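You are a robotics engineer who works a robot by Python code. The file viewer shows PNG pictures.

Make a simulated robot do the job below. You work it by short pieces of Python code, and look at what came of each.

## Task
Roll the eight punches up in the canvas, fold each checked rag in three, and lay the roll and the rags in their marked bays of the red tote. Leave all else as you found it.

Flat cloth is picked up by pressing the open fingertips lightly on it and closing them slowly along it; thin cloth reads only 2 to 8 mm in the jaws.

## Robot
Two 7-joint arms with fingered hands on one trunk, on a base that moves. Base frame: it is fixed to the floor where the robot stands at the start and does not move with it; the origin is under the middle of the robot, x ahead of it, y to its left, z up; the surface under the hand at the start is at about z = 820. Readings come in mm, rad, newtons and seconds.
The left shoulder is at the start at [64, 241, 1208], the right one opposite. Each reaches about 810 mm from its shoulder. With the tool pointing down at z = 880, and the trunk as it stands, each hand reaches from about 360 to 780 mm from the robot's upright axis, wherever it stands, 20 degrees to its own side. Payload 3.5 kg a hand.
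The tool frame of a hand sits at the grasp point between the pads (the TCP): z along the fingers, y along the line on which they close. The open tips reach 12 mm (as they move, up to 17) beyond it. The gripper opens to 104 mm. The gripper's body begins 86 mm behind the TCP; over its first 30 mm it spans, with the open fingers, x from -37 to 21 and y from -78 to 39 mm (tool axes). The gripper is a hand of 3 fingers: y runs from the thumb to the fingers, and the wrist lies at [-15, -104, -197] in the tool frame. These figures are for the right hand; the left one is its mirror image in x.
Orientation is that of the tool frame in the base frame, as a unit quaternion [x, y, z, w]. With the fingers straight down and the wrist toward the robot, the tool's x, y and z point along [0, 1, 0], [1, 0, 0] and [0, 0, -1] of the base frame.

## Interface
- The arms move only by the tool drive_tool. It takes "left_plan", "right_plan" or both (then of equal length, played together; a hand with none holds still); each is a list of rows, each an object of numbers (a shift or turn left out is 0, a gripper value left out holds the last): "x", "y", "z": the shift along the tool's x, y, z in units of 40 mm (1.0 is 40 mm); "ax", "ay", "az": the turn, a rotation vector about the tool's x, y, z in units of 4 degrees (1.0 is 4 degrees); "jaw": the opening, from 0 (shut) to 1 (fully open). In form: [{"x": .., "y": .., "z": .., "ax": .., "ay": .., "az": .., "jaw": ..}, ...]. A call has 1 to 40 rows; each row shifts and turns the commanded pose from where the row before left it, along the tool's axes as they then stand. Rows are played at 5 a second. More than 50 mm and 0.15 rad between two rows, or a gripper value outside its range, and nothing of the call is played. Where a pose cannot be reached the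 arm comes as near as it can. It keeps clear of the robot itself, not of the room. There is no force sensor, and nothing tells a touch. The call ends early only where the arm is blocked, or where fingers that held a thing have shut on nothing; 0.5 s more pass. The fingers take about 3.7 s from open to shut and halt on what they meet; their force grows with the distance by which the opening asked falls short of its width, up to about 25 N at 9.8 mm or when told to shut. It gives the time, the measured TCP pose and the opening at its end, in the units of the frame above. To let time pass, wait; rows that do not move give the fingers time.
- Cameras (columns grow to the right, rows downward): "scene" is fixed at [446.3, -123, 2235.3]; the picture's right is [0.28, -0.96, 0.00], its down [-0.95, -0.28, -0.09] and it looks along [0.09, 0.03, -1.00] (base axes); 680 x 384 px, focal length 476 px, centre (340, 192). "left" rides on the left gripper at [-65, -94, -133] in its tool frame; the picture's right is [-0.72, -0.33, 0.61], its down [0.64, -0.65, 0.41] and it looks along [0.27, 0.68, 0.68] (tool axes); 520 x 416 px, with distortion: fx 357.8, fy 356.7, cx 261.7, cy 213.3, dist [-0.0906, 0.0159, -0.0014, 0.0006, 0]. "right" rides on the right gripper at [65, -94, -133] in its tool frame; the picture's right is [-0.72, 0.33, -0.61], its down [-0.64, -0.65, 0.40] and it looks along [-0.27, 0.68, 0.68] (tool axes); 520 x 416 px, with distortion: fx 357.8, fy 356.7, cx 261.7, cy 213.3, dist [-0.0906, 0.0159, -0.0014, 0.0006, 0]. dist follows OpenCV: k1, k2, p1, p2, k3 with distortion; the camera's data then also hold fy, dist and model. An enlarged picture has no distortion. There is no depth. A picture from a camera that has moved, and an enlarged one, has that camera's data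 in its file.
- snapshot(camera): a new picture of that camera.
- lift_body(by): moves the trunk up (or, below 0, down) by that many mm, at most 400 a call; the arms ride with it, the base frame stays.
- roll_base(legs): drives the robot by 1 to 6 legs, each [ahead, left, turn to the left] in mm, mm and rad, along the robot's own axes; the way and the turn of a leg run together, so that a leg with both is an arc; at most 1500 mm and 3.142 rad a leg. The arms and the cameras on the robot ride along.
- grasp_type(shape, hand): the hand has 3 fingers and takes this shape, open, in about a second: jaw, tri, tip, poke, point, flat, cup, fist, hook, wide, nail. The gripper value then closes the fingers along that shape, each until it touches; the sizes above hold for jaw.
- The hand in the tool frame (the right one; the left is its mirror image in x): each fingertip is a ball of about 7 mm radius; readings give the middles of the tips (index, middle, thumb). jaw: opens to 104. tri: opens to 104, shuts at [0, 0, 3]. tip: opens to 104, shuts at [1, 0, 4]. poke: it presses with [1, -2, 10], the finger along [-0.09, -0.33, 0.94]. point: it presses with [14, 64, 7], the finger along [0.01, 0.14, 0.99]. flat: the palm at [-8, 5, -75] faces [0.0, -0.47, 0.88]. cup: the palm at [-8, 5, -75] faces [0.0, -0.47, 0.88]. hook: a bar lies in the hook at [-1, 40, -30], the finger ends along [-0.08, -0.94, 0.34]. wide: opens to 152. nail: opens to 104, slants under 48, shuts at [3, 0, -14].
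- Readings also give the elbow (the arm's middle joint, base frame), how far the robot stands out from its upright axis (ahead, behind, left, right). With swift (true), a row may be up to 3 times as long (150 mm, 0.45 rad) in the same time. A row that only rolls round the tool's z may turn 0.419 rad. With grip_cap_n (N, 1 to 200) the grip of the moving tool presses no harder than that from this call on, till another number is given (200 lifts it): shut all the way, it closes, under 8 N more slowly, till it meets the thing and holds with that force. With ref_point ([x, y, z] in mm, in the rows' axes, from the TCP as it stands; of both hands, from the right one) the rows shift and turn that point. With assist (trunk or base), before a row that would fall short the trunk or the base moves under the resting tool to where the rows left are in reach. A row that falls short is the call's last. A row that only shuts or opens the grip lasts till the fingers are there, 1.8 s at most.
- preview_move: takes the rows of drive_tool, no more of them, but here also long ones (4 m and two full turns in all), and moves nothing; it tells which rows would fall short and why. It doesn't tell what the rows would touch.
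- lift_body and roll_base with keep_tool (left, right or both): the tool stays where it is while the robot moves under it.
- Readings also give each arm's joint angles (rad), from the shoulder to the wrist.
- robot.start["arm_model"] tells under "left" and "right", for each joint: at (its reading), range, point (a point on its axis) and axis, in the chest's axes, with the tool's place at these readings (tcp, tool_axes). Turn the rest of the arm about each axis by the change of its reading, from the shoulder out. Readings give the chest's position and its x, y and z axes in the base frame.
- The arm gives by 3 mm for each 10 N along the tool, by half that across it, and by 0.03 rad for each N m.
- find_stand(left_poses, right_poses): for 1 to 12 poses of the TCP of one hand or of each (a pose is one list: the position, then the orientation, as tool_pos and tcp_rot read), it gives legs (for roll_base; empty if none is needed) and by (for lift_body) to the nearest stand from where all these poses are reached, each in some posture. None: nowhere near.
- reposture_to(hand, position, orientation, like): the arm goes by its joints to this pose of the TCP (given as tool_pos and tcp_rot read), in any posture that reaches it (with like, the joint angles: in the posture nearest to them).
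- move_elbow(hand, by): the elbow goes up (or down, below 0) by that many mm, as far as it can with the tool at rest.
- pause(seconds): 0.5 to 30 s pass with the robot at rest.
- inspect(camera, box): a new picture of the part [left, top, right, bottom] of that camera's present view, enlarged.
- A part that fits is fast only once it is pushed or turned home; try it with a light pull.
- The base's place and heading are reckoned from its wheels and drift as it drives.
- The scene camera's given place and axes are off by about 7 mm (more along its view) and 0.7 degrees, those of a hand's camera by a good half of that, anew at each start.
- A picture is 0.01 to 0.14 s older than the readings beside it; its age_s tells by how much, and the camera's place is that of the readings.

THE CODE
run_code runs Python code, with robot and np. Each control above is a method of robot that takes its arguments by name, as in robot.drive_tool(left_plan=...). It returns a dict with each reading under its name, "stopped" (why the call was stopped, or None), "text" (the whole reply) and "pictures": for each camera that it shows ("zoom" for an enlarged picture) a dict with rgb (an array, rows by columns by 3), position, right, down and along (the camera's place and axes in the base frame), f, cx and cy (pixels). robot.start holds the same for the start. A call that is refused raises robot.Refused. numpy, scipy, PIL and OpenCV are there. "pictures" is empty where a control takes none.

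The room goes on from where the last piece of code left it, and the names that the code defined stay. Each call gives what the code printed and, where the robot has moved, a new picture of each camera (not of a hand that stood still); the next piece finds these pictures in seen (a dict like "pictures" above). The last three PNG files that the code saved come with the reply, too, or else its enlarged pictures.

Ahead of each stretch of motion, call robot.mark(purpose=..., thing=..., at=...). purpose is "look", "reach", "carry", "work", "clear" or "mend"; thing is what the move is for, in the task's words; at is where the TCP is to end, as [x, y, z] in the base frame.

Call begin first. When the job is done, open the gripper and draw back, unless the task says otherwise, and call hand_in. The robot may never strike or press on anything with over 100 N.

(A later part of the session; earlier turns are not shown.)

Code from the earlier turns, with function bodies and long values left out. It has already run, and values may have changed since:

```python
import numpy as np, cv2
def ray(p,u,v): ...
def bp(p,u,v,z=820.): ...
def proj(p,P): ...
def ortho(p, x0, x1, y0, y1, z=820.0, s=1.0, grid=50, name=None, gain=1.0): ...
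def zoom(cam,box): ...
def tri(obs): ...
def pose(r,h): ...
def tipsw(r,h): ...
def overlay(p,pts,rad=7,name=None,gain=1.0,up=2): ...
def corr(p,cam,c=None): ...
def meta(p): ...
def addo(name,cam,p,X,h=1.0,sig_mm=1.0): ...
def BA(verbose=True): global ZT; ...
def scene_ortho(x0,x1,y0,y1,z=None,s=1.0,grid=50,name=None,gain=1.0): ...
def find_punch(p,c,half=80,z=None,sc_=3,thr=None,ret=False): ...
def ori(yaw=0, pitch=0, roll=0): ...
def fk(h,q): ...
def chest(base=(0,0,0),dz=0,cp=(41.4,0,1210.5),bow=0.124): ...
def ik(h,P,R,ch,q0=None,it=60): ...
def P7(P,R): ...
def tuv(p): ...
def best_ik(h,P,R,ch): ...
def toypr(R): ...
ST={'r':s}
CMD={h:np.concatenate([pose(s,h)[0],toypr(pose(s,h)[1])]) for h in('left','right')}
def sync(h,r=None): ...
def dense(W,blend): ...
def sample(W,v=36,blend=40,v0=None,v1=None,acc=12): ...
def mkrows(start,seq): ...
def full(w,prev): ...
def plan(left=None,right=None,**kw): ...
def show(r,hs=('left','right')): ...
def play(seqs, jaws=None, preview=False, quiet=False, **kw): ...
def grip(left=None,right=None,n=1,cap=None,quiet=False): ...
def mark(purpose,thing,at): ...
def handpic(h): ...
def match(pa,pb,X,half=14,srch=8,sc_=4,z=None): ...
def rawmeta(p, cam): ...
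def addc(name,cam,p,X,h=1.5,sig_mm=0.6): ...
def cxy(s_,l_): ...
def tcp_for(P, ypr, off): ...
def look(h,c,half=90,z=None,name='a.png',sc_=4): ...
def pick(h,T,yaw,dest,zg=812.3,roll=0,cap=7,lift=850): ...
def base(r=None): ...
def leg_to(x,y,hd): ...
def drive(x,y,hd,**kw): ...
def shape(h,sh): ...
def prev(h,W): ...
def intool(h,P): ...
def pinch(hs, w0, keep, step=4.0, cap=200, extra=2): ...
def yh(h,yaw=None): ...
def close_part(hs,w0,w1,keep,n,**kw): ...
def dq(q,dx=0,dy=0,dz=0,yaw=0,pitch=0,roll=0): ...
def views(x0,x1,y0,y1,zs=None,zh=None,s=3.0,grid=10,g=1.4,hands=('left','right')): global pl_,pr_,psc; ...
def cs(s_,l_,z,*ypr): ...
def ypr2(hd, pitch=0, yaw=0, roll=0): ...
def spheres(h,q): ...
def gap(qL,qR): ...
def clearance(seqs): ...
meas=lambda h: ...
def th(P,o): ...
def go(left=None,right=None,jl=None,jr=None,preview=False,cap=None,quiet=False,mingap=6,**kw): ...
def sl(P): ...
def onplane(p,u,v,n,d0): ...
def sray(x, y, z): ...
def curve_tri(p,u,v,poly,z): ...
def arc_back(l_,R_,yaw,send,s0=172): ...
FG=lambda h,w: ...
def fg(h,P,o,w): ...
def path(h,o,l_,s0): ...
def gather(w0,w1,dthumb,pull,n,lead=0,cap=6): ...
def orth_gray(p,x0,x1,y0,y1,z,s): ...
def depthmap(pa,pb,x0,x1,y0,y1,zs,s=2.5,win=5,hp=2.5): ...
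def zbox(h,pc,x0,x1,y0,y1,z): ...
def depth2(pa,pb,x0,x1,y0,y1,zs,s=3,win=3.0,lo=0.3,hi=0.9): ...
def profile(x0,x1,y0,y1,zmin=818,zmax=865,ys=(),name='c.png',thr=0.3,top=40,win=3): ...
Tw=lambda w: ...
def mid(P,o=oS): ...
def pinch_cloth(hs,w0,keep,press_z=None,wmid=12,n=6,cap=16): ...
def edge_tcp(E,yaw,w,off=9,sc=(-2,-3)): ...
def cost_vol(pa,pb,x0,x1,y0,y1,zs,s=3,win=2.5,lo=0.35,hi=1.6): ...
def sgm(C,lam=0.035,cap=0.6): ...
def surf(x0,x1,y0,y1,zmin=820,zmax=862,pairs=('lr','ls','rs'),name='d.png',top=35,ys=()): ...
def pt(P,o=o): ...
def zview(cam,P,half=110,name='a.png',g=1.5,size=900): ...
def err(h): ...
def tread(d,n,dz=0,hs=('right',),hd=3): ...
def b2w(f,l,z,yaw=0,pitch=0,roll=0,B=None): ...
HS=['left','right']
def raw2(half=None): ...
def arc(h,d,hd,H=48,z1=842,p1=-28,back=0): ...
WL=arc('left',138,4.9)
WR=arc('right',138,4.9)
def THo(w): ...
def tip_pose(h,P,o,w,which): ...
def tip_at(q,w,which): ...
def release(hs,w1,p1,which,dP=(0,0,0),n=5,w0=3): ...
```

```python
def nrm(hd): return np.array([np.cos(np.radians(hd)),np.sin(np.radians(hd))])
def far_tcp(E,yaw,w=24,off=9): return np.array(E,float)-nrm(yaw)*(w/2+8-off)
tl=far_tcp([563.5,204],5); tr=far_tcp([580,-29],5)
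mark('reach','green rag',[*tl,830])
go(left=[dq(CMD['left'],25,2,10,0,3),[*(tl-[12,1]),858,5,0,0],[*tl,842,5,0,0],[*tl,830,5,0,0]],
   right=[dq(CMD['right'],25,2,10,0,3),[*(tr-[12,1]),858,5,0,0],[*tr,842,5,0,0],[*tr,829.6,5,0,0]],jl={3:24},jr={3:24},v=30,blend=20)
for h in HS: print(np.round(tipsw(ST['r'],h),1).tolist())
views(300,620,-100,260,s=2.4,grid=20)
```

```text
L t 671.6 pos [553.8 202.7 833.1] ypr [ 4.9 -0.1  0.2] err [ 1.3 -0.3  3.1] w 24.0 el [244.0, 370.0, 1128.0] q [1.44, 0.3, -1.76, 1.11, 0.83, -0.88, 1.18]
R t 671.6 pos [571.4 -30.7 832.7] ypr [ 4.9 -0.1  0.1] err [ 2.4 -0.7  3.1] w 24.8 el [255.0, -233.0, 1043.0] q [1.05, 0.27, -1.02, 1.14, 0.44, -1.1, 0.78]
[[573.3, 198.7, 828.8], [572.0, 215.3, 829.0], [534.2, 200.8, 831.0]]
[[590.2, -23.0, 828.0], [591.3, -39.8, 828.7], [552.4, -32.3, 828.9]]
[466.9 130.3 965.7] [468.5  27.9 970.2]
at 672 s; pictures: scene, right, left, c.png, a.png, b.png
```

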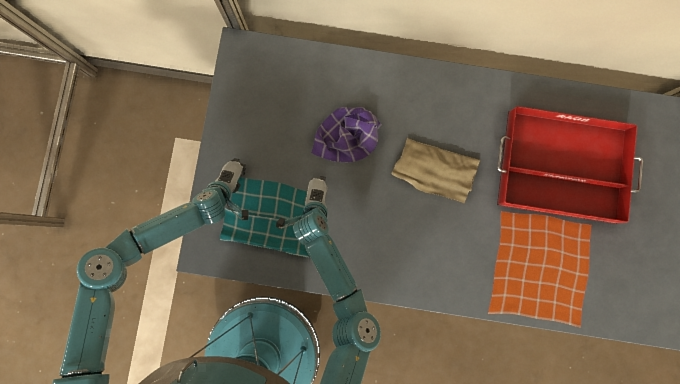

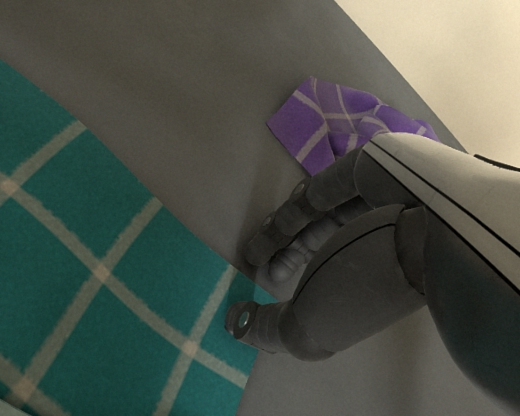

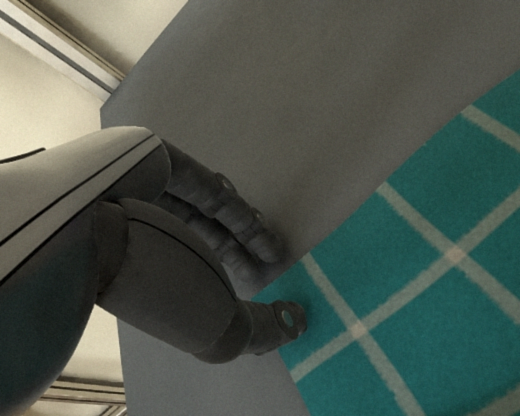

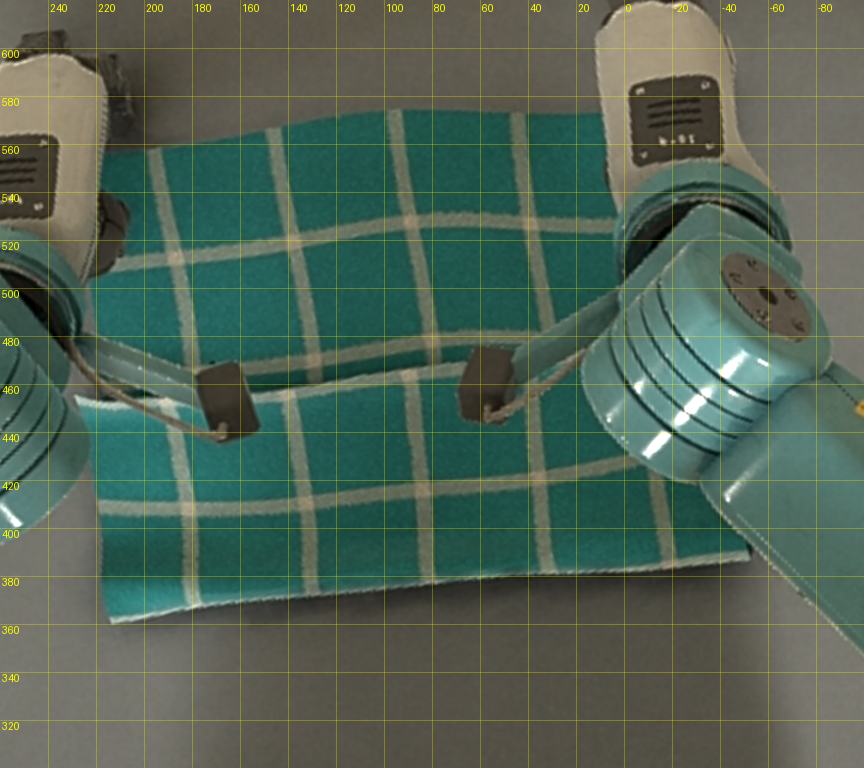

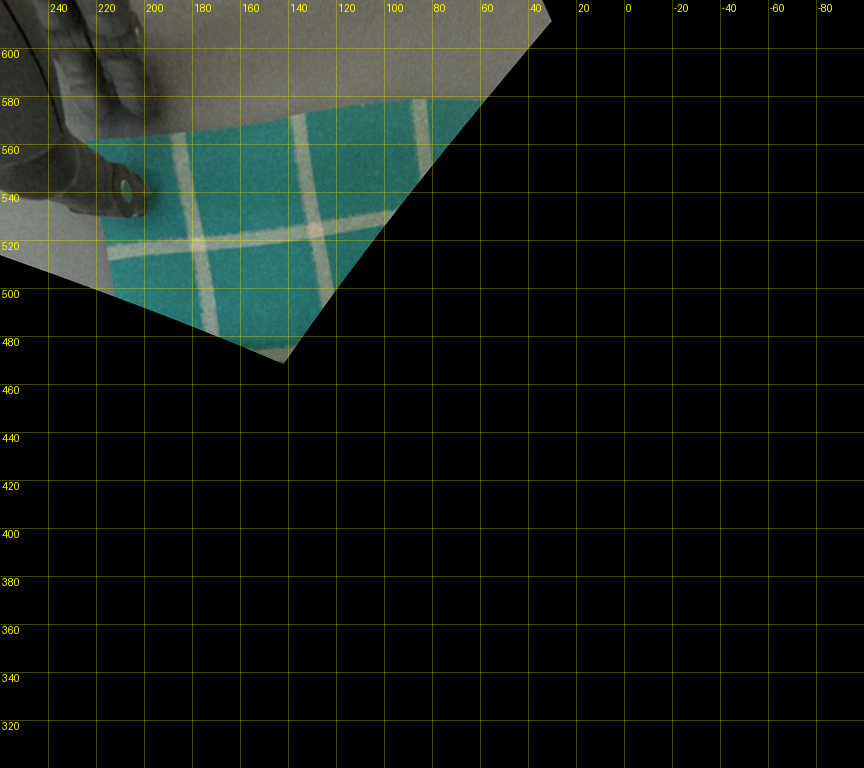

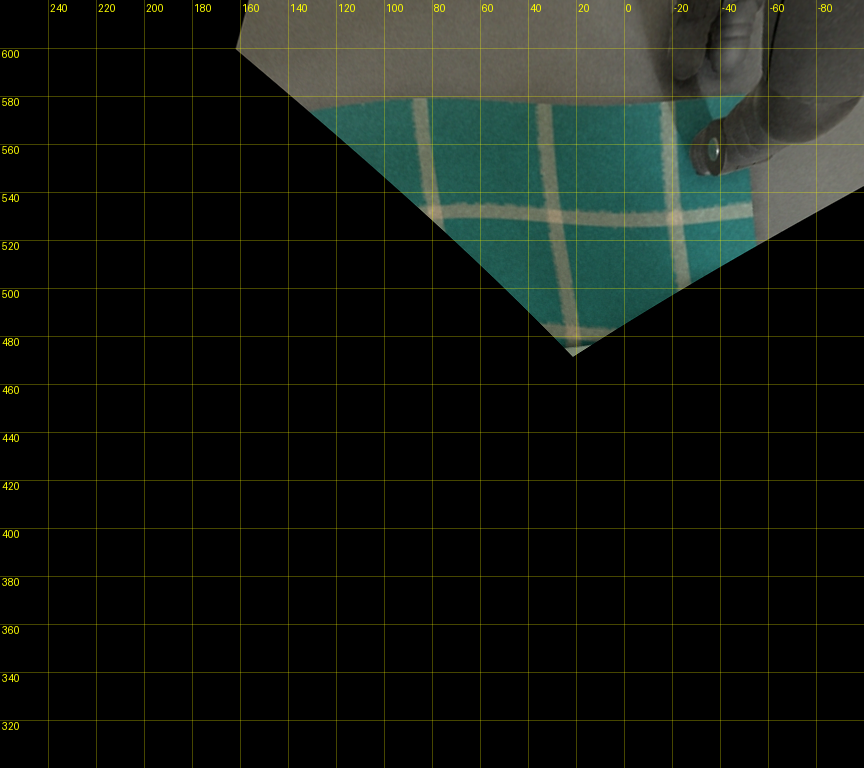

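```python
def pinch2(hs,w0,keep,dp=0,n=4,wmid=12,cap=16,rise=1.5):
    seqs={};jaws={}
    for h in hs:
        S=[]
        for k in range(1,n+1):
            q=CMD[h].copy(); q[:2]+=yh(h)*keep*(w0-wmid)/2*k/n; q[4]+=dp; S.append(q)
        seqs[h]=np.array(S); jaws[h]={k:w0+(wmid-w0)*(k+1)/n for k in range(n)}
    play(seqs,jaws,quiet=True,grip_cap_n=cap)
    play({h:np.array([dq(CMD[h],0,0,rise)]*3) for h in hs},{h:{0:0} for h in hs},grip_cap_n=cap)
    for h in hs: print(ST['r'][h+'_fingertips'])
mark('work','green rag',[420,195,850])
pinch2(HS,24,0.5,dp=2)
views(300,620,-100,260,s=2.4,grid=20,hands=())
raw2()
```

```text
L t 674.5 pos [557.7 203.8 833.3] ypr [5.  2.1 0.1] err [2.2 0.5 1.8] w 0.0 el [242.0, 373.0, 1126.0] q [1.43, 0.32, -1.76, 1.14, 0.76, -0.87, 1.24]
R t 674.5 pos [573.5 -30.  831.9] ypr [ 4.9  2.  -0. ] err [ 1.5 -0.3  0.8] w 4.6 el [252.0, -236.0, 1039.0] q [1.04, 0.28, -1.02, 1.17, 0.39, -1.08, 0.82]
[[-6.1, 5.3, 4.5], [10.8, 4.8, 4.1], [-0.8, -6.4, 3.0]]
[[6.5, 5.0, 1.6], [-11.5, 6.9, 3.9], [1.1, -3.3, -0.4]]
[465.8 131.  963.2] [465.7  28.  965.5]
left [np.float64(181.33864140500071), np.float64(212.75422992452764), np.float64(361.3386414050007), np.float64(356.75422992452764)] (417, 520, 3) 1.3461538461538463
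right [np.float64(167.71554161578257), np.float64(211.95743411385052), np.float64(347.71554161578257), np.float64(355.9574341138505)] (417, 520, 3) 1.3461538461538463
at 675 s; pictures: scene, right, left, c.png, a.png, b.png
```

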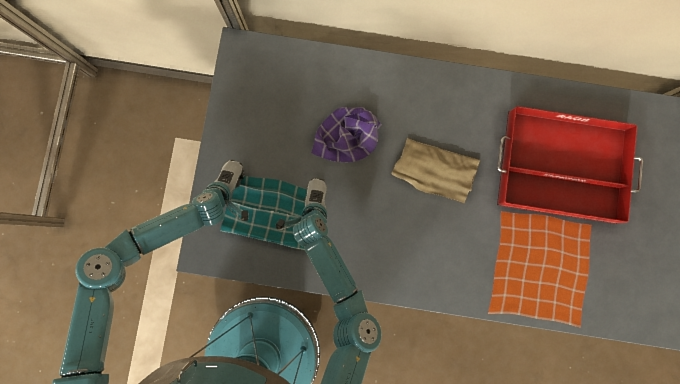

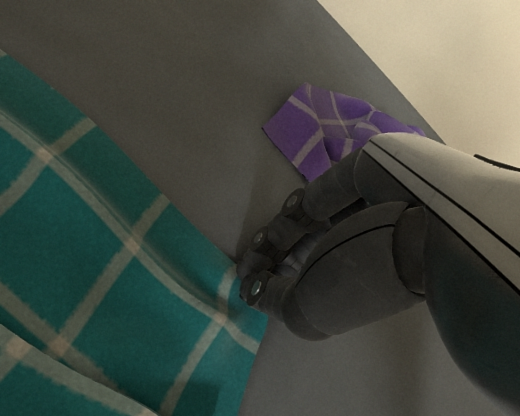

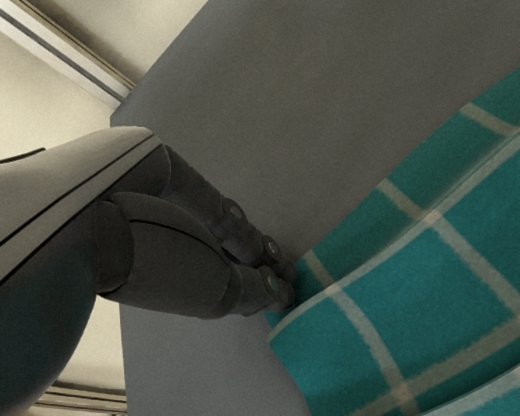

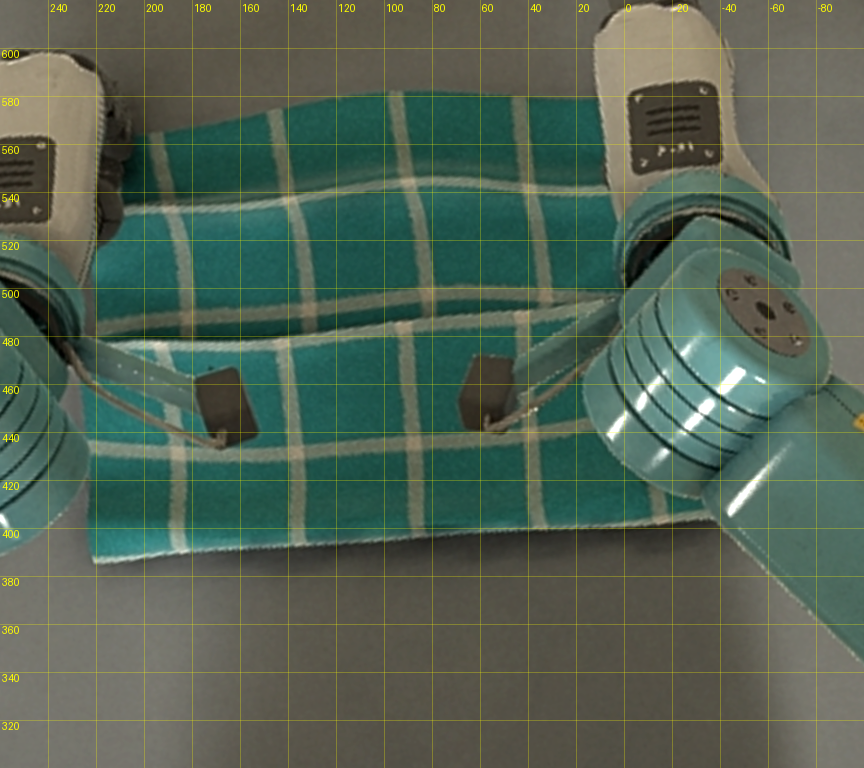

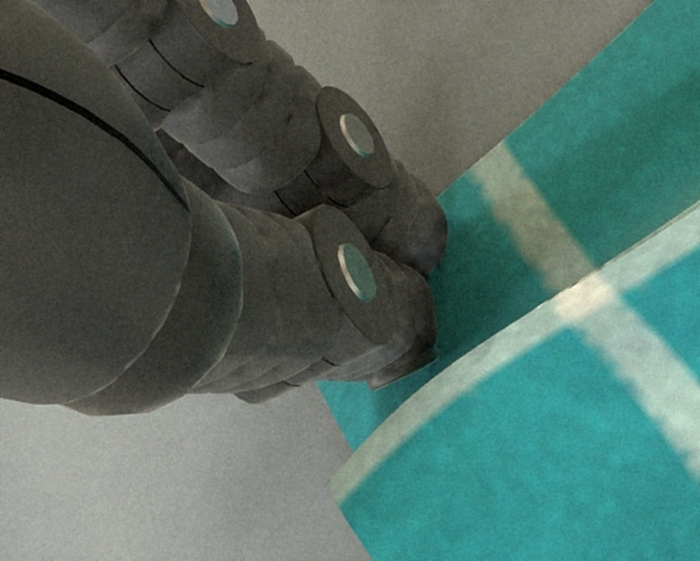

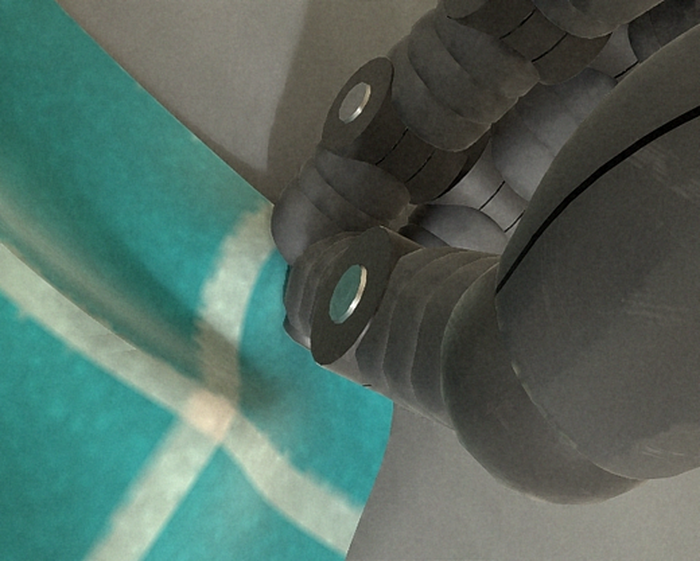

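```python
mark('mend','green rag',[560,204,842])
play({'left':np.array([dq(CMD['left'],0,0,5),dq(CMD['left'],1,0,10),dq(CMD['left'],3,0,14),dq(CMD['left'],4,0,14)]),
      'right':np.array([dq(CMD['right'],0,0,2),dq(CMD['right'],0,0,4),dq(CMD['right'],0,0,6),dq(CMD['right'],0,0,6)])},{'left':{1:24}})
print(ST['r']['right_fingertips'])
views(380,640,-100,260,s=2.4,grid=20,hands=('left',))
zview('right',ST['r']['right_tool_pos'],90,'b.png',g=1.7,size=700);
```

```text
L t 676.9 pos [561.1 203.8 845.1] ypr [5.  2.  0.1] err [ 1.6  0.5 -0.4] w 23.8 el [243.0, 374.0, 1132.0] q [1.45, 0.32, -1.75, 1.14, 0.79, -0.89, 1.21]
R t 676.9 pos [572.8 -29.7 836.7] ypr [ 5.   1.9 -0. ] err [ 0.8 -0.  -0.4] w 4.0 el [253.0, -238.0, 1040.0] q [1.04, 0.29, -1.02, 1.19, 0.4, -1.1, 0.82]
[[6.5, 5.0, 1.6], [-11.3, 6.4, 3.5], [0.3, -2.1, -0.2]]
[469.6 131.3 974.4] [465.1  28.7 970.4]
right [np.float64(168.2047038185006), np.float64(212.19691643683905), np.float64(348.2047038185006), np.float64(356.19691643683905)] (417, 520, 3) 1.3461538461538463
at 677 s; pictures: scene, right, left, c.png, a.png, b.png
```

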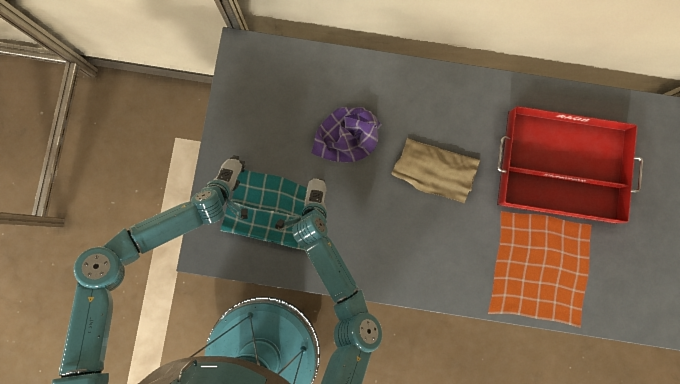

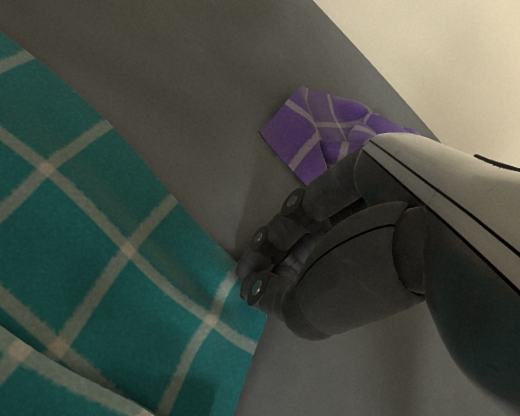

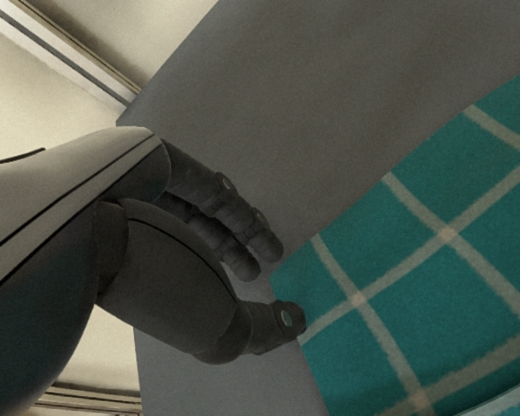

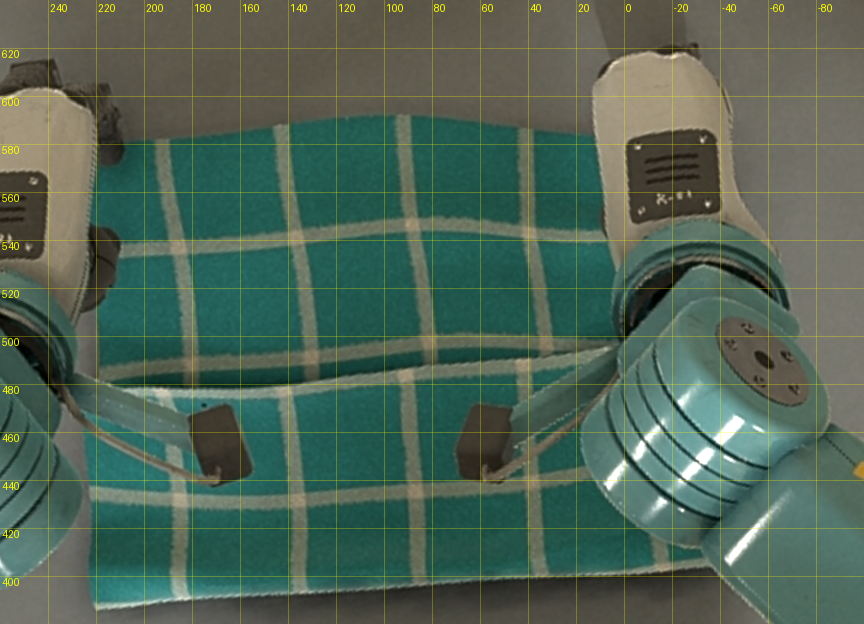

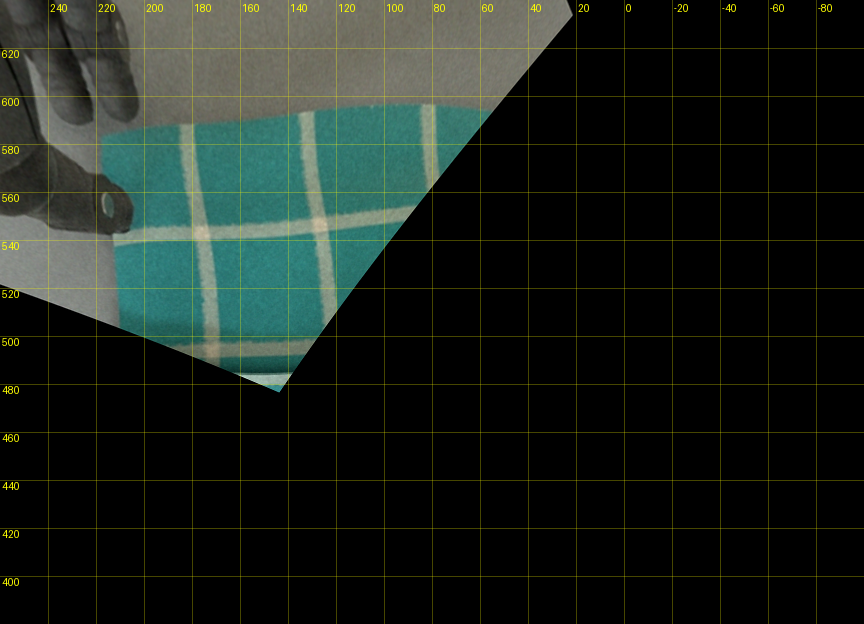

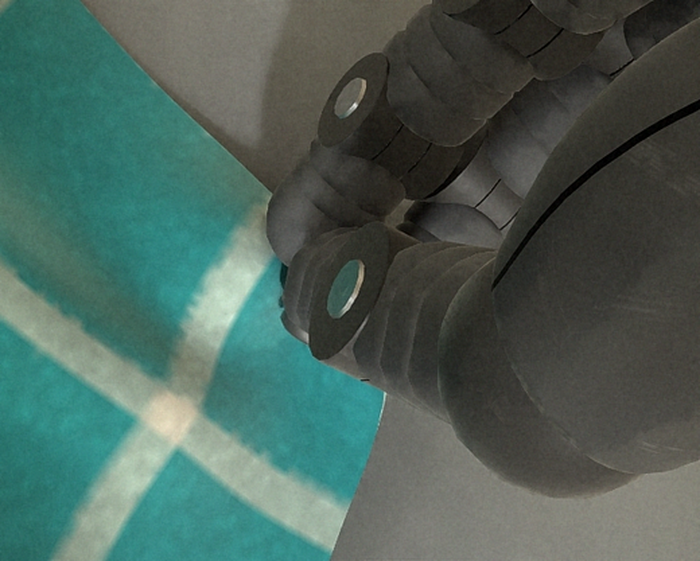

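```python
def pinch3(hs,w0,keep,pend=10,n=4,wmid=12,cap=16,rise=0):
    seqs={};jaws={}
    for h in hs:
        S=[]
        for k in range(1,n+1):
            q=CMD[h].copy(); q[:2]+=yh(h)*keep*(w0-wmid)/2*k/n; q[4]+=(0.7*pend-q[4])*k/n; S.append(q)
        seqs[h]=np.array(S); jaws[h]={k:w0+(wmid-w0)*(k+1)/n for k in range(n)}
    play(seqs,jaws,quiet=True,grip_cap_n=cap)
    for h in hs: print('mid',np.round(tipsw(ST['r'],h)[:,2],1),np.round(err(h),1))
    play({h:np.array([dq(CMD[h],0,0,rise,0,0.3*pend*k) for k in(0.5,1,1)]) for h in hs},{h:{0:0} for h in hs},grip_cap_n=cap)
    for h in hs: print(ST['r'][h+'_fingertips'],np.round(tipsw(ST['r'],h)[:,2],1))
tl=far_tcp([586.5,200],5)-[1.5,0]
mark('reach','green rag',[*tl,830])
go(left=[[*tl,840,5,3,0],[*tl,829.8,5,3,0]],v=20,blend=10,quiet=True)
print(np.round(tipsw(ST['r'],'left'),1))
pinch3(['left'],24,0.8)
raw2()
```

```text
[[594.7 195.  830.8]
 [593.3 212.1 829.8]
 [555.4 198.2 829.6]]
mid [829.6 830.1 829.8] [1.7 0.  1.6]
L t 680.3 pos [579.8 200.  830.4] ypr [4.9 9.8 0.2] err [1.  0.5 0.6] w 6.2 el [242.0, 364.0, 1116.0] q [1.4, 0.28, -1.78, 1.1, 0.55, -0.8, 1.39]
[[-6.1, 7.2, 2.7], [10.3, 5.9, 1.0], [0.5, 0.2, -0.8]] [829.  830.4 831.2]
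left [np.float64(181.0043257189792), np.float64(211.87751347946022), np.float64(361.0043257189792), np.float64(355.8775134794602)] (417, 520, 3) 1.3461538461538463
right [np.float64(168.0996741771139), np.float64(212.13167002933278), np.float64(348.0996741771139), np.float64(356.1316700293328)] (417, 520, 3) 1.3461538461538463
at 680 s; pictures: scene, left, a.png, b.png
```

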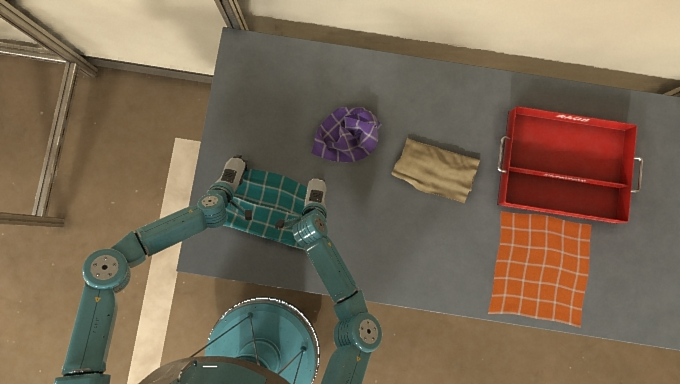

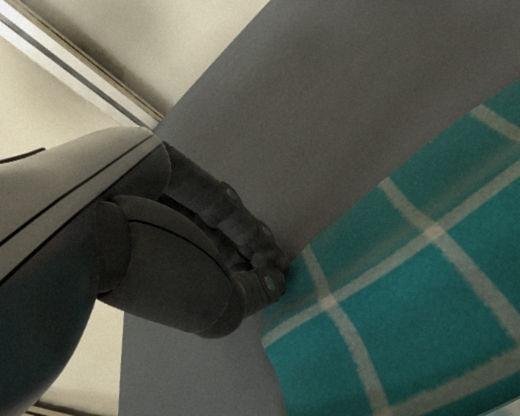

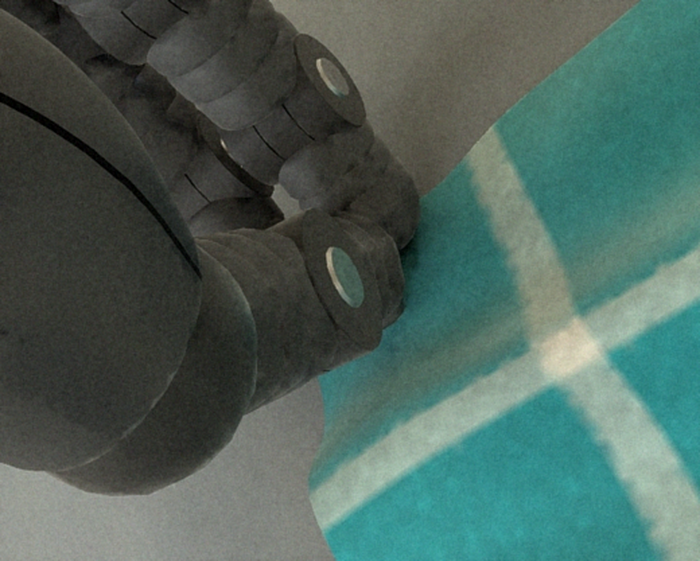

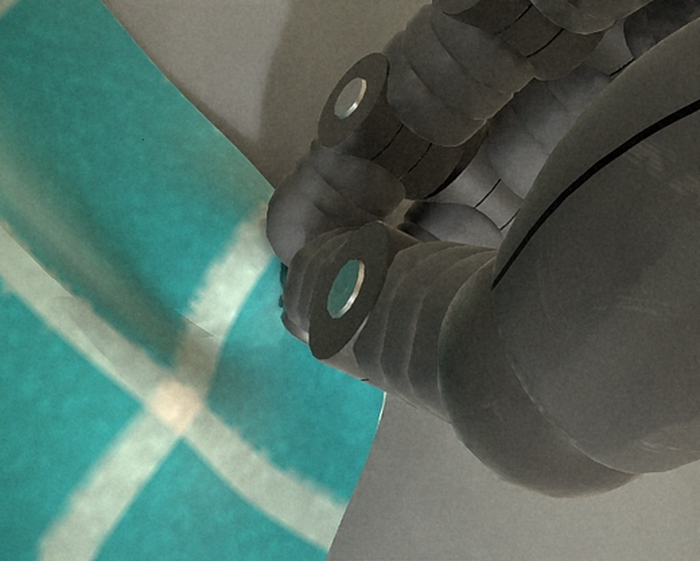

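```python
views(360,640,-100,260,s=2.4,grid=20)
```

```text
[471.4 126.1 944.7] [465.4  28.6 970.2]
at 680 s; pictures: c.png, a.png, b.png
```

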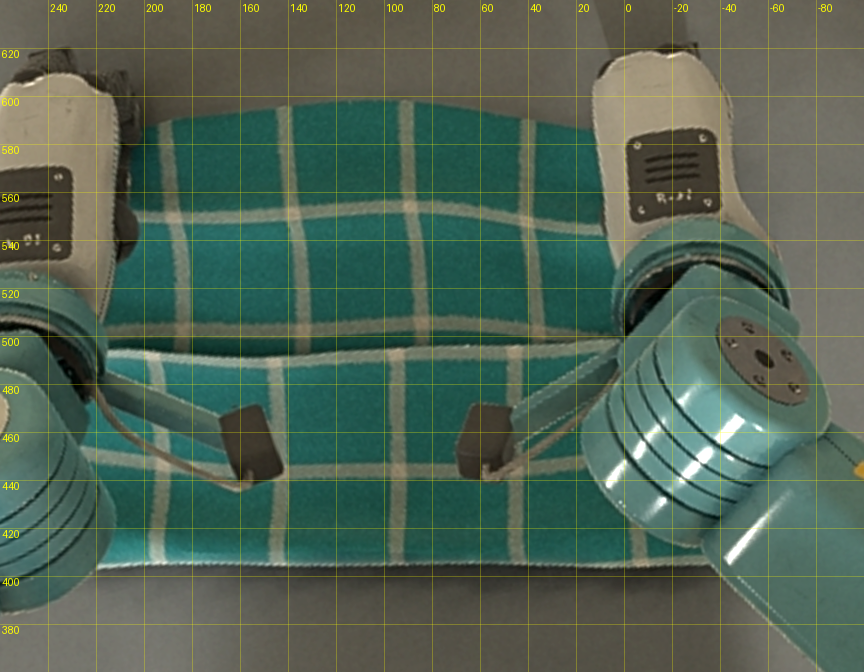

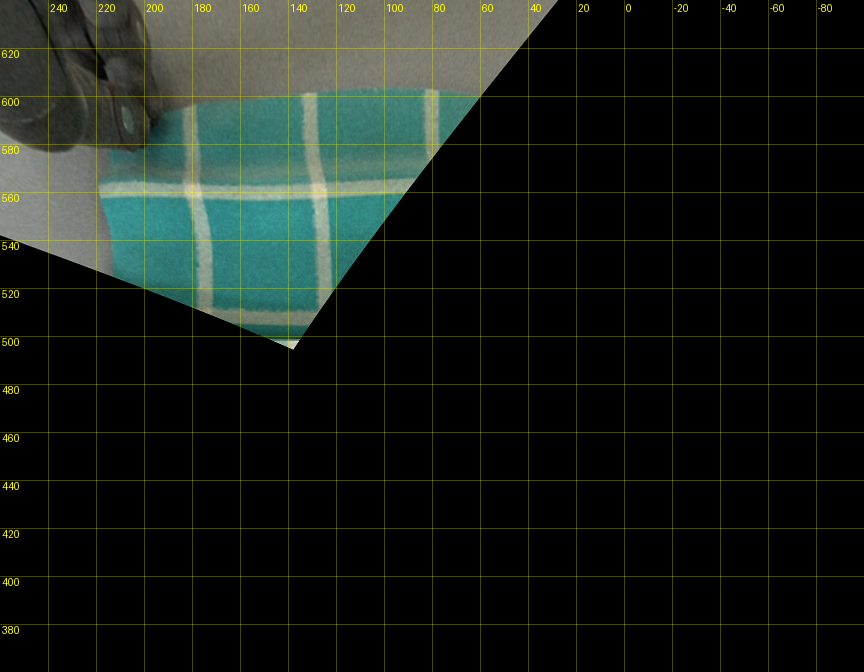

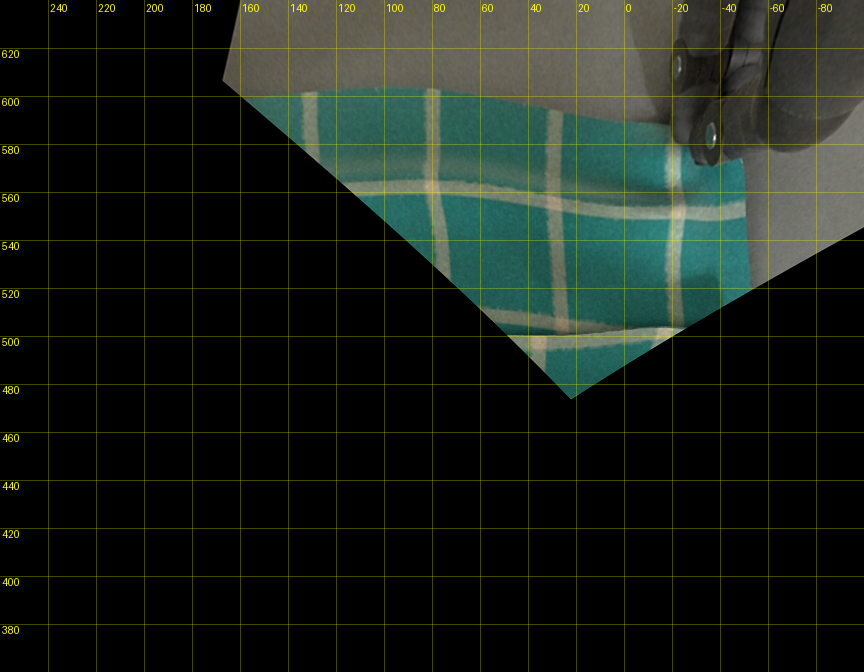

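```python
def arc2(h,T,yaw,H=52,z1=848,p1=26):
    q=CMD[h].copy(); W=[]; T=np.array(T,float)
    for f,hz,pf in((0.08,0.45,0.1),(0.3,0.9,0.35),(0.55,1.0,0.6),(0.85,0.8,0.9)):
        W.append([*(q[:2]+(T-q[:2])*f),832+H*hz,q[3]+(yaw-q[3])*f,q[4]+(p1-q[4])*pf,q[5]])
    W.append([*T,z1,yaw,p1,q[5]]); return W
WL=arc2('left',[432,198],1); WR=arc2('right',[432,-32],1)
mark('work','green rag',WL[-1])
go(left=WL,right=WR,v=26)
views(360,640,-100,260,s=2.4,grid=20)
```

```text
L t 681.8 pos [501.4 199.2 881. ] ypr [ 2.9 19.4  0.2] err [69.4  1.2 33. ] w 0.0 el [213.0, 438.0, 1128.0] q [1.42, 0.55, -1.8, 1.74, 0.2, -1.13, 1.67]
R t 681.8 pos [498.1 -30.8 880.2] ypr [ 2.9 16.   0.3] err [66.1  1.2 32.2] w 4.0 el [210.0, -298.0, 1011.0] q [0.86, 0.49, -1.06, 1.81, 0.05, -1.31, 1.14]
STOPPED: stopped in row 5 (left hand): the held thing left the tool; the commanded pose is now the measured one | time_s: 681.8
left_tool_pos: [501.4, 199.2, 881.0]
left_tcp_rot: [0.679, 0.715, 0.123, 0.115]
left_gripper_width: 0.0
left_shape: jaw
left_fingertips: [[-6.1, 5.9, 3.5], [10.6, 2.7, 4.0], [0.1, -4.7, 4.0]]
left_joint angles: [1.419, 0.548, -1.801, 1.738, 0.201, -1.126, 1.667]
left_elbow: [213.0, 438.0, 1128.0]
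right_tool_pos: [498.1, -30.8, 880.2]
right_tcp_rot: [0.682, 0.718, 0.103, 0.094]
right_
Traceback (most recent call last):
  File "code238", line 8, in <module>
    go(left=WL,right=WR,v=26)
    ~~^^^^^^^^^^^^^^^^^^^^^^^
  File "code63", line 13, in go
    return play(seqs,jaws,False,quiet,**({} if cap is None else dict(grip_cap_n=cap)))
  File "code12", line 64, in play
    raise RuntimeError('stopped: '+str(r['stopped']))
RuntimeError: stopped: stopped in row 5 (left hand): the held thing left the tool; the commanded pose is now the measured one
at 682 s; pictures: scene, right, left
```

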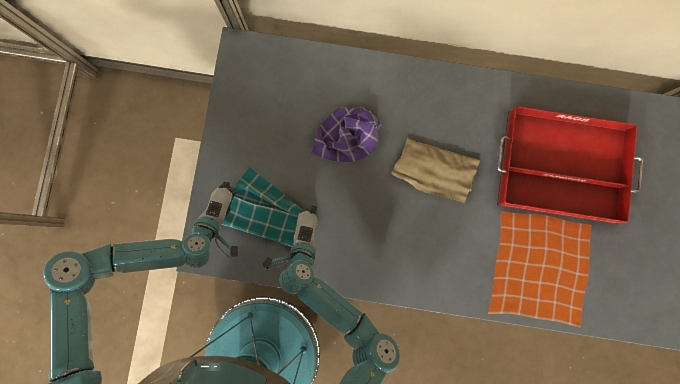

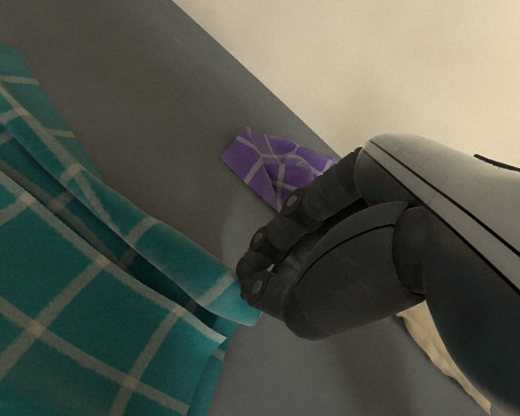

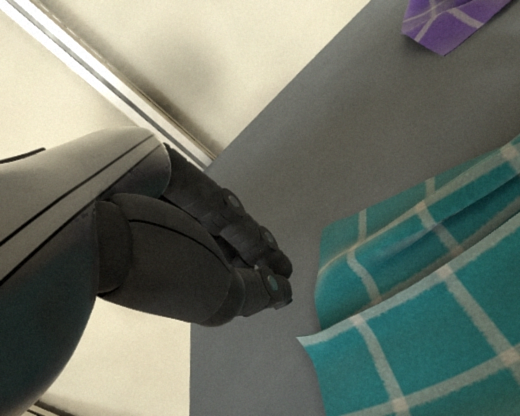

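```python
for h in HS: sync(h)
print(CMD)
views(360,640,-100,260,s=2.4,grid=20)
```

```text
{'left': array([501.4, 199.2, 881. ,   2.9,  19.4,   0.2]), 'right': array([498.1, -30.8, 880.2,   2.9,  16. ,   0.3])}
[372.6 128.2 974.7] [362.8  29.3 985.5]
at 682 s; pictures: c.png, a.png, b.png
```

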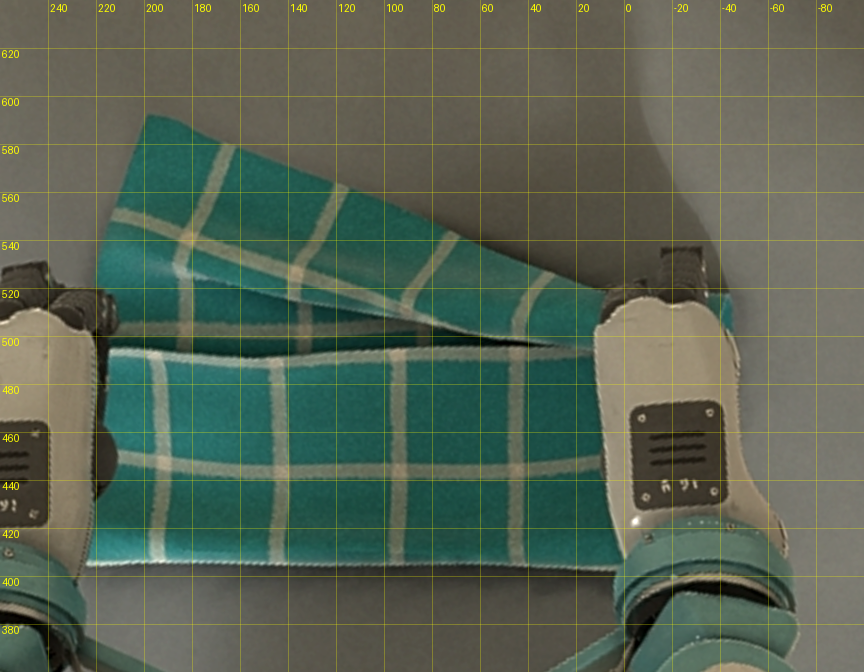

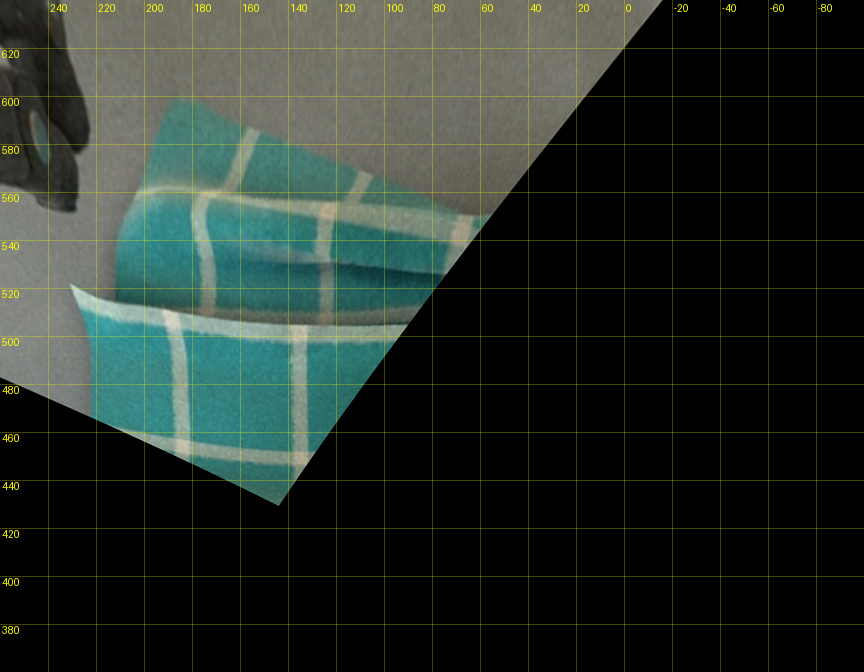

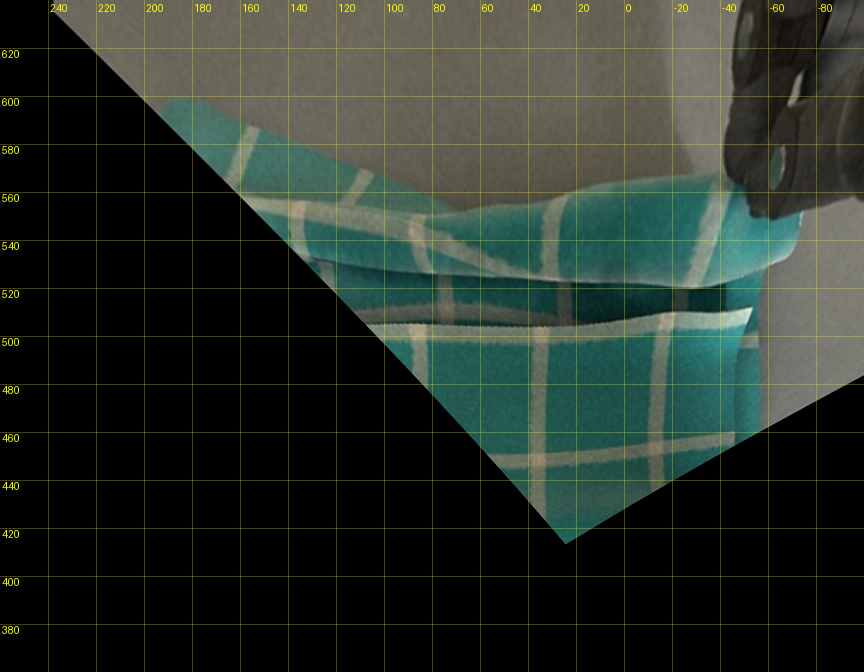

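```python
mark('mend','green rag',[580,196,848])
go(left=[[540,200,880,1,8,0],[578,198,850,0,0,0]],right=[[540,-30,872,2,10,0],[584,-30,840,1,3,0]],jl=30,v=26)
views(420,660,-100,260,s=2.4,grid=20)
```

```text
L t 684.2 pos [578.4 198.4 850.5] ypr [ 0.2 -0.   0. ] err [0.4 0.4 0.5] w 30.4 el [251.0, 355.0, 1140.0] q [1.49, 0.25, -1.79, 0.98, 0.99, -0.79, 0.99]
R t 684.2 pos [584.3 -30.9 840.3] ypr [ 0.9  3.  -0.1] err [ 0.3 -0.9  0.3] w 3.2 el [256.0, -227.0, 1042.0] q [1.05, 0.25, -1.01, 1.14, 0.34, -1.12, 0.87]
[485.4 134.5 983.1] [478.4  35.2 971.8]
at 684 s; pictures: scene, right, left, c.png, a.png, b.png
```

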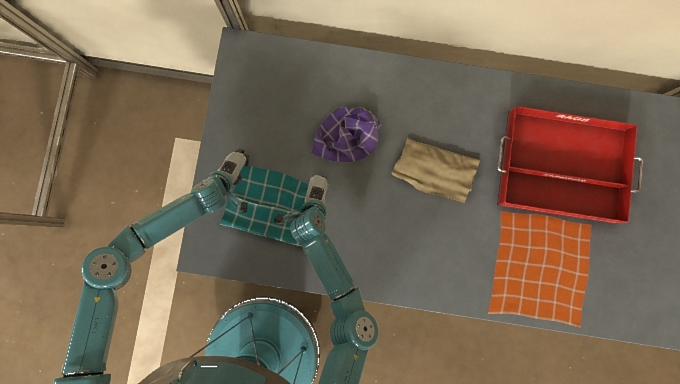

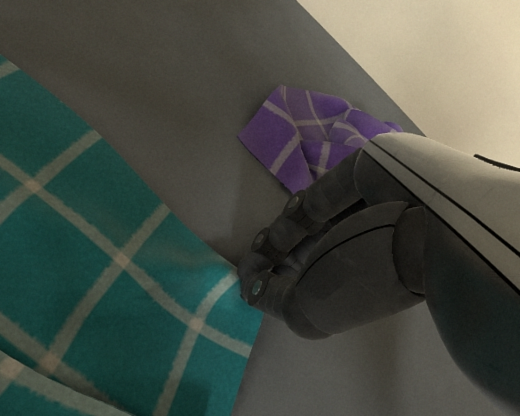

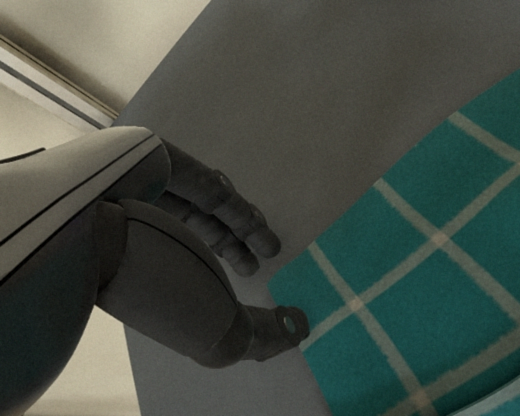

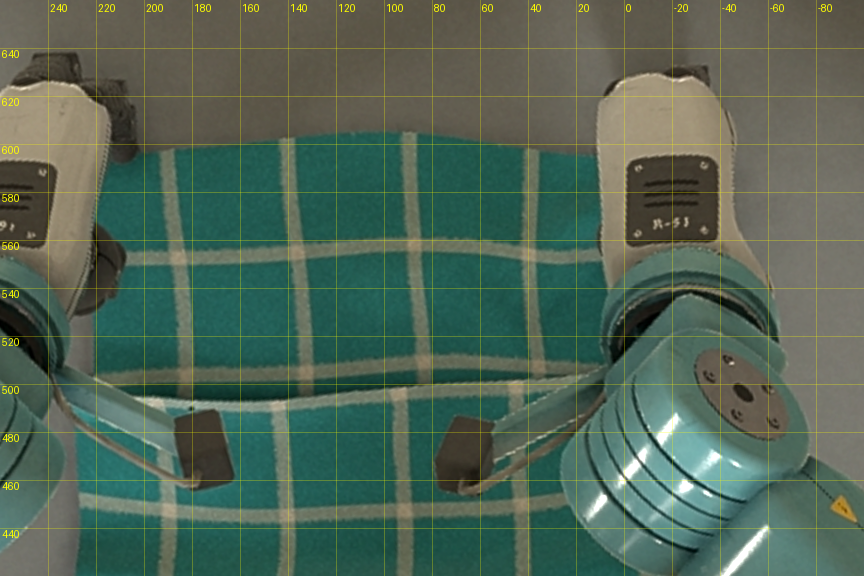

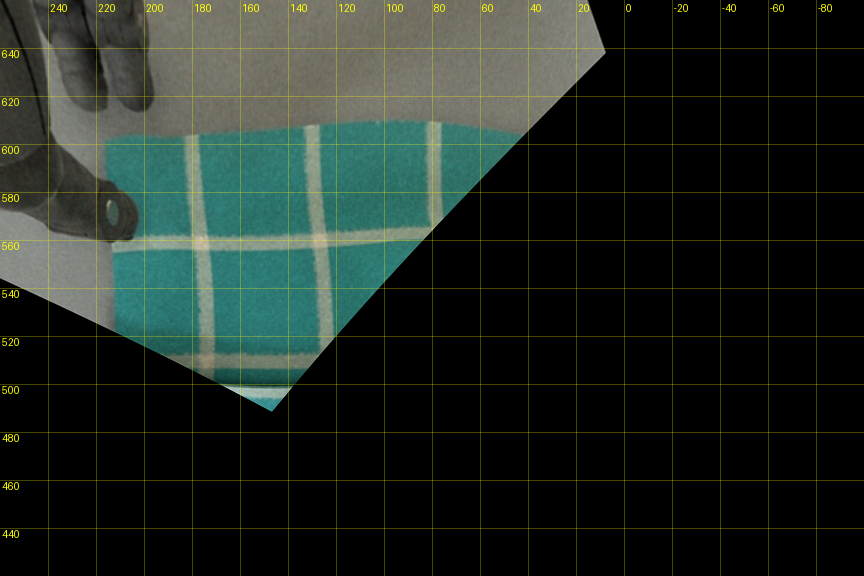

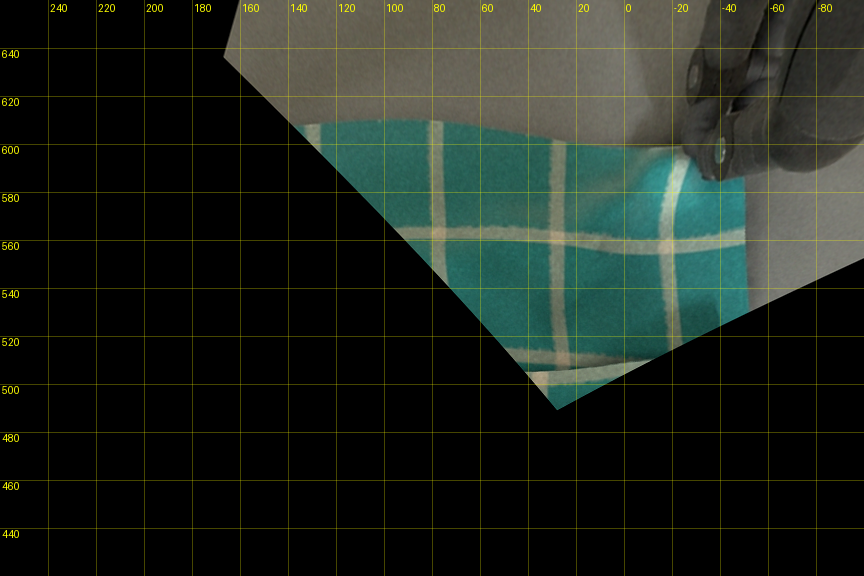

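```python
go(left=[[577,197,830,0,2,0]],v=20,quiet=True)
print(np.round(tipsw(ST['r'],'left'),1),err('left'))
pinch3(['left'],30,-0.5,pend=5,n=5,rise=0.5)
raw2()
```

```text
[[598.9 189.7 830.7]
 [599.5 206.8 830.6]
 [554.4 197.  830.1]] [ 0.1 -0.8  3.5]
mid [829.2 829.8 832.5] [ 0.1 -0.5  1.4]
L t 687.5 pos [572.9 196.4 832.1] ypr [0. 5. 0.] err [ 0.4 -0.6  1.6] w 6.4 el [244.0, 366.0, 1126.0] q [1.44, 0.29, -1.8, 1.08, 0.75, -0.75, 1.19]
[[-6.4, 8.8, 2.6], [10.9, 6.7, 2.1], [-1.9, -4.0, 0.4]] [830.3 830.6 831.4]
left [np.float64(181.53847997846367), np.float64(211.71594850714735), np.float64(361.53847997846367), np.float64(355.71594850714735)] (417, 520, 3) 1.3461538461538463
right [np.float64(168.23244551917617), np.float64(212.11372848043925), np.float64(348.23244551917617), np.float64(356.11372848043925)] (417, 520, 3) 1.3461538461538463
at 687 s; pictures: scene, left, a.png, b.png
```

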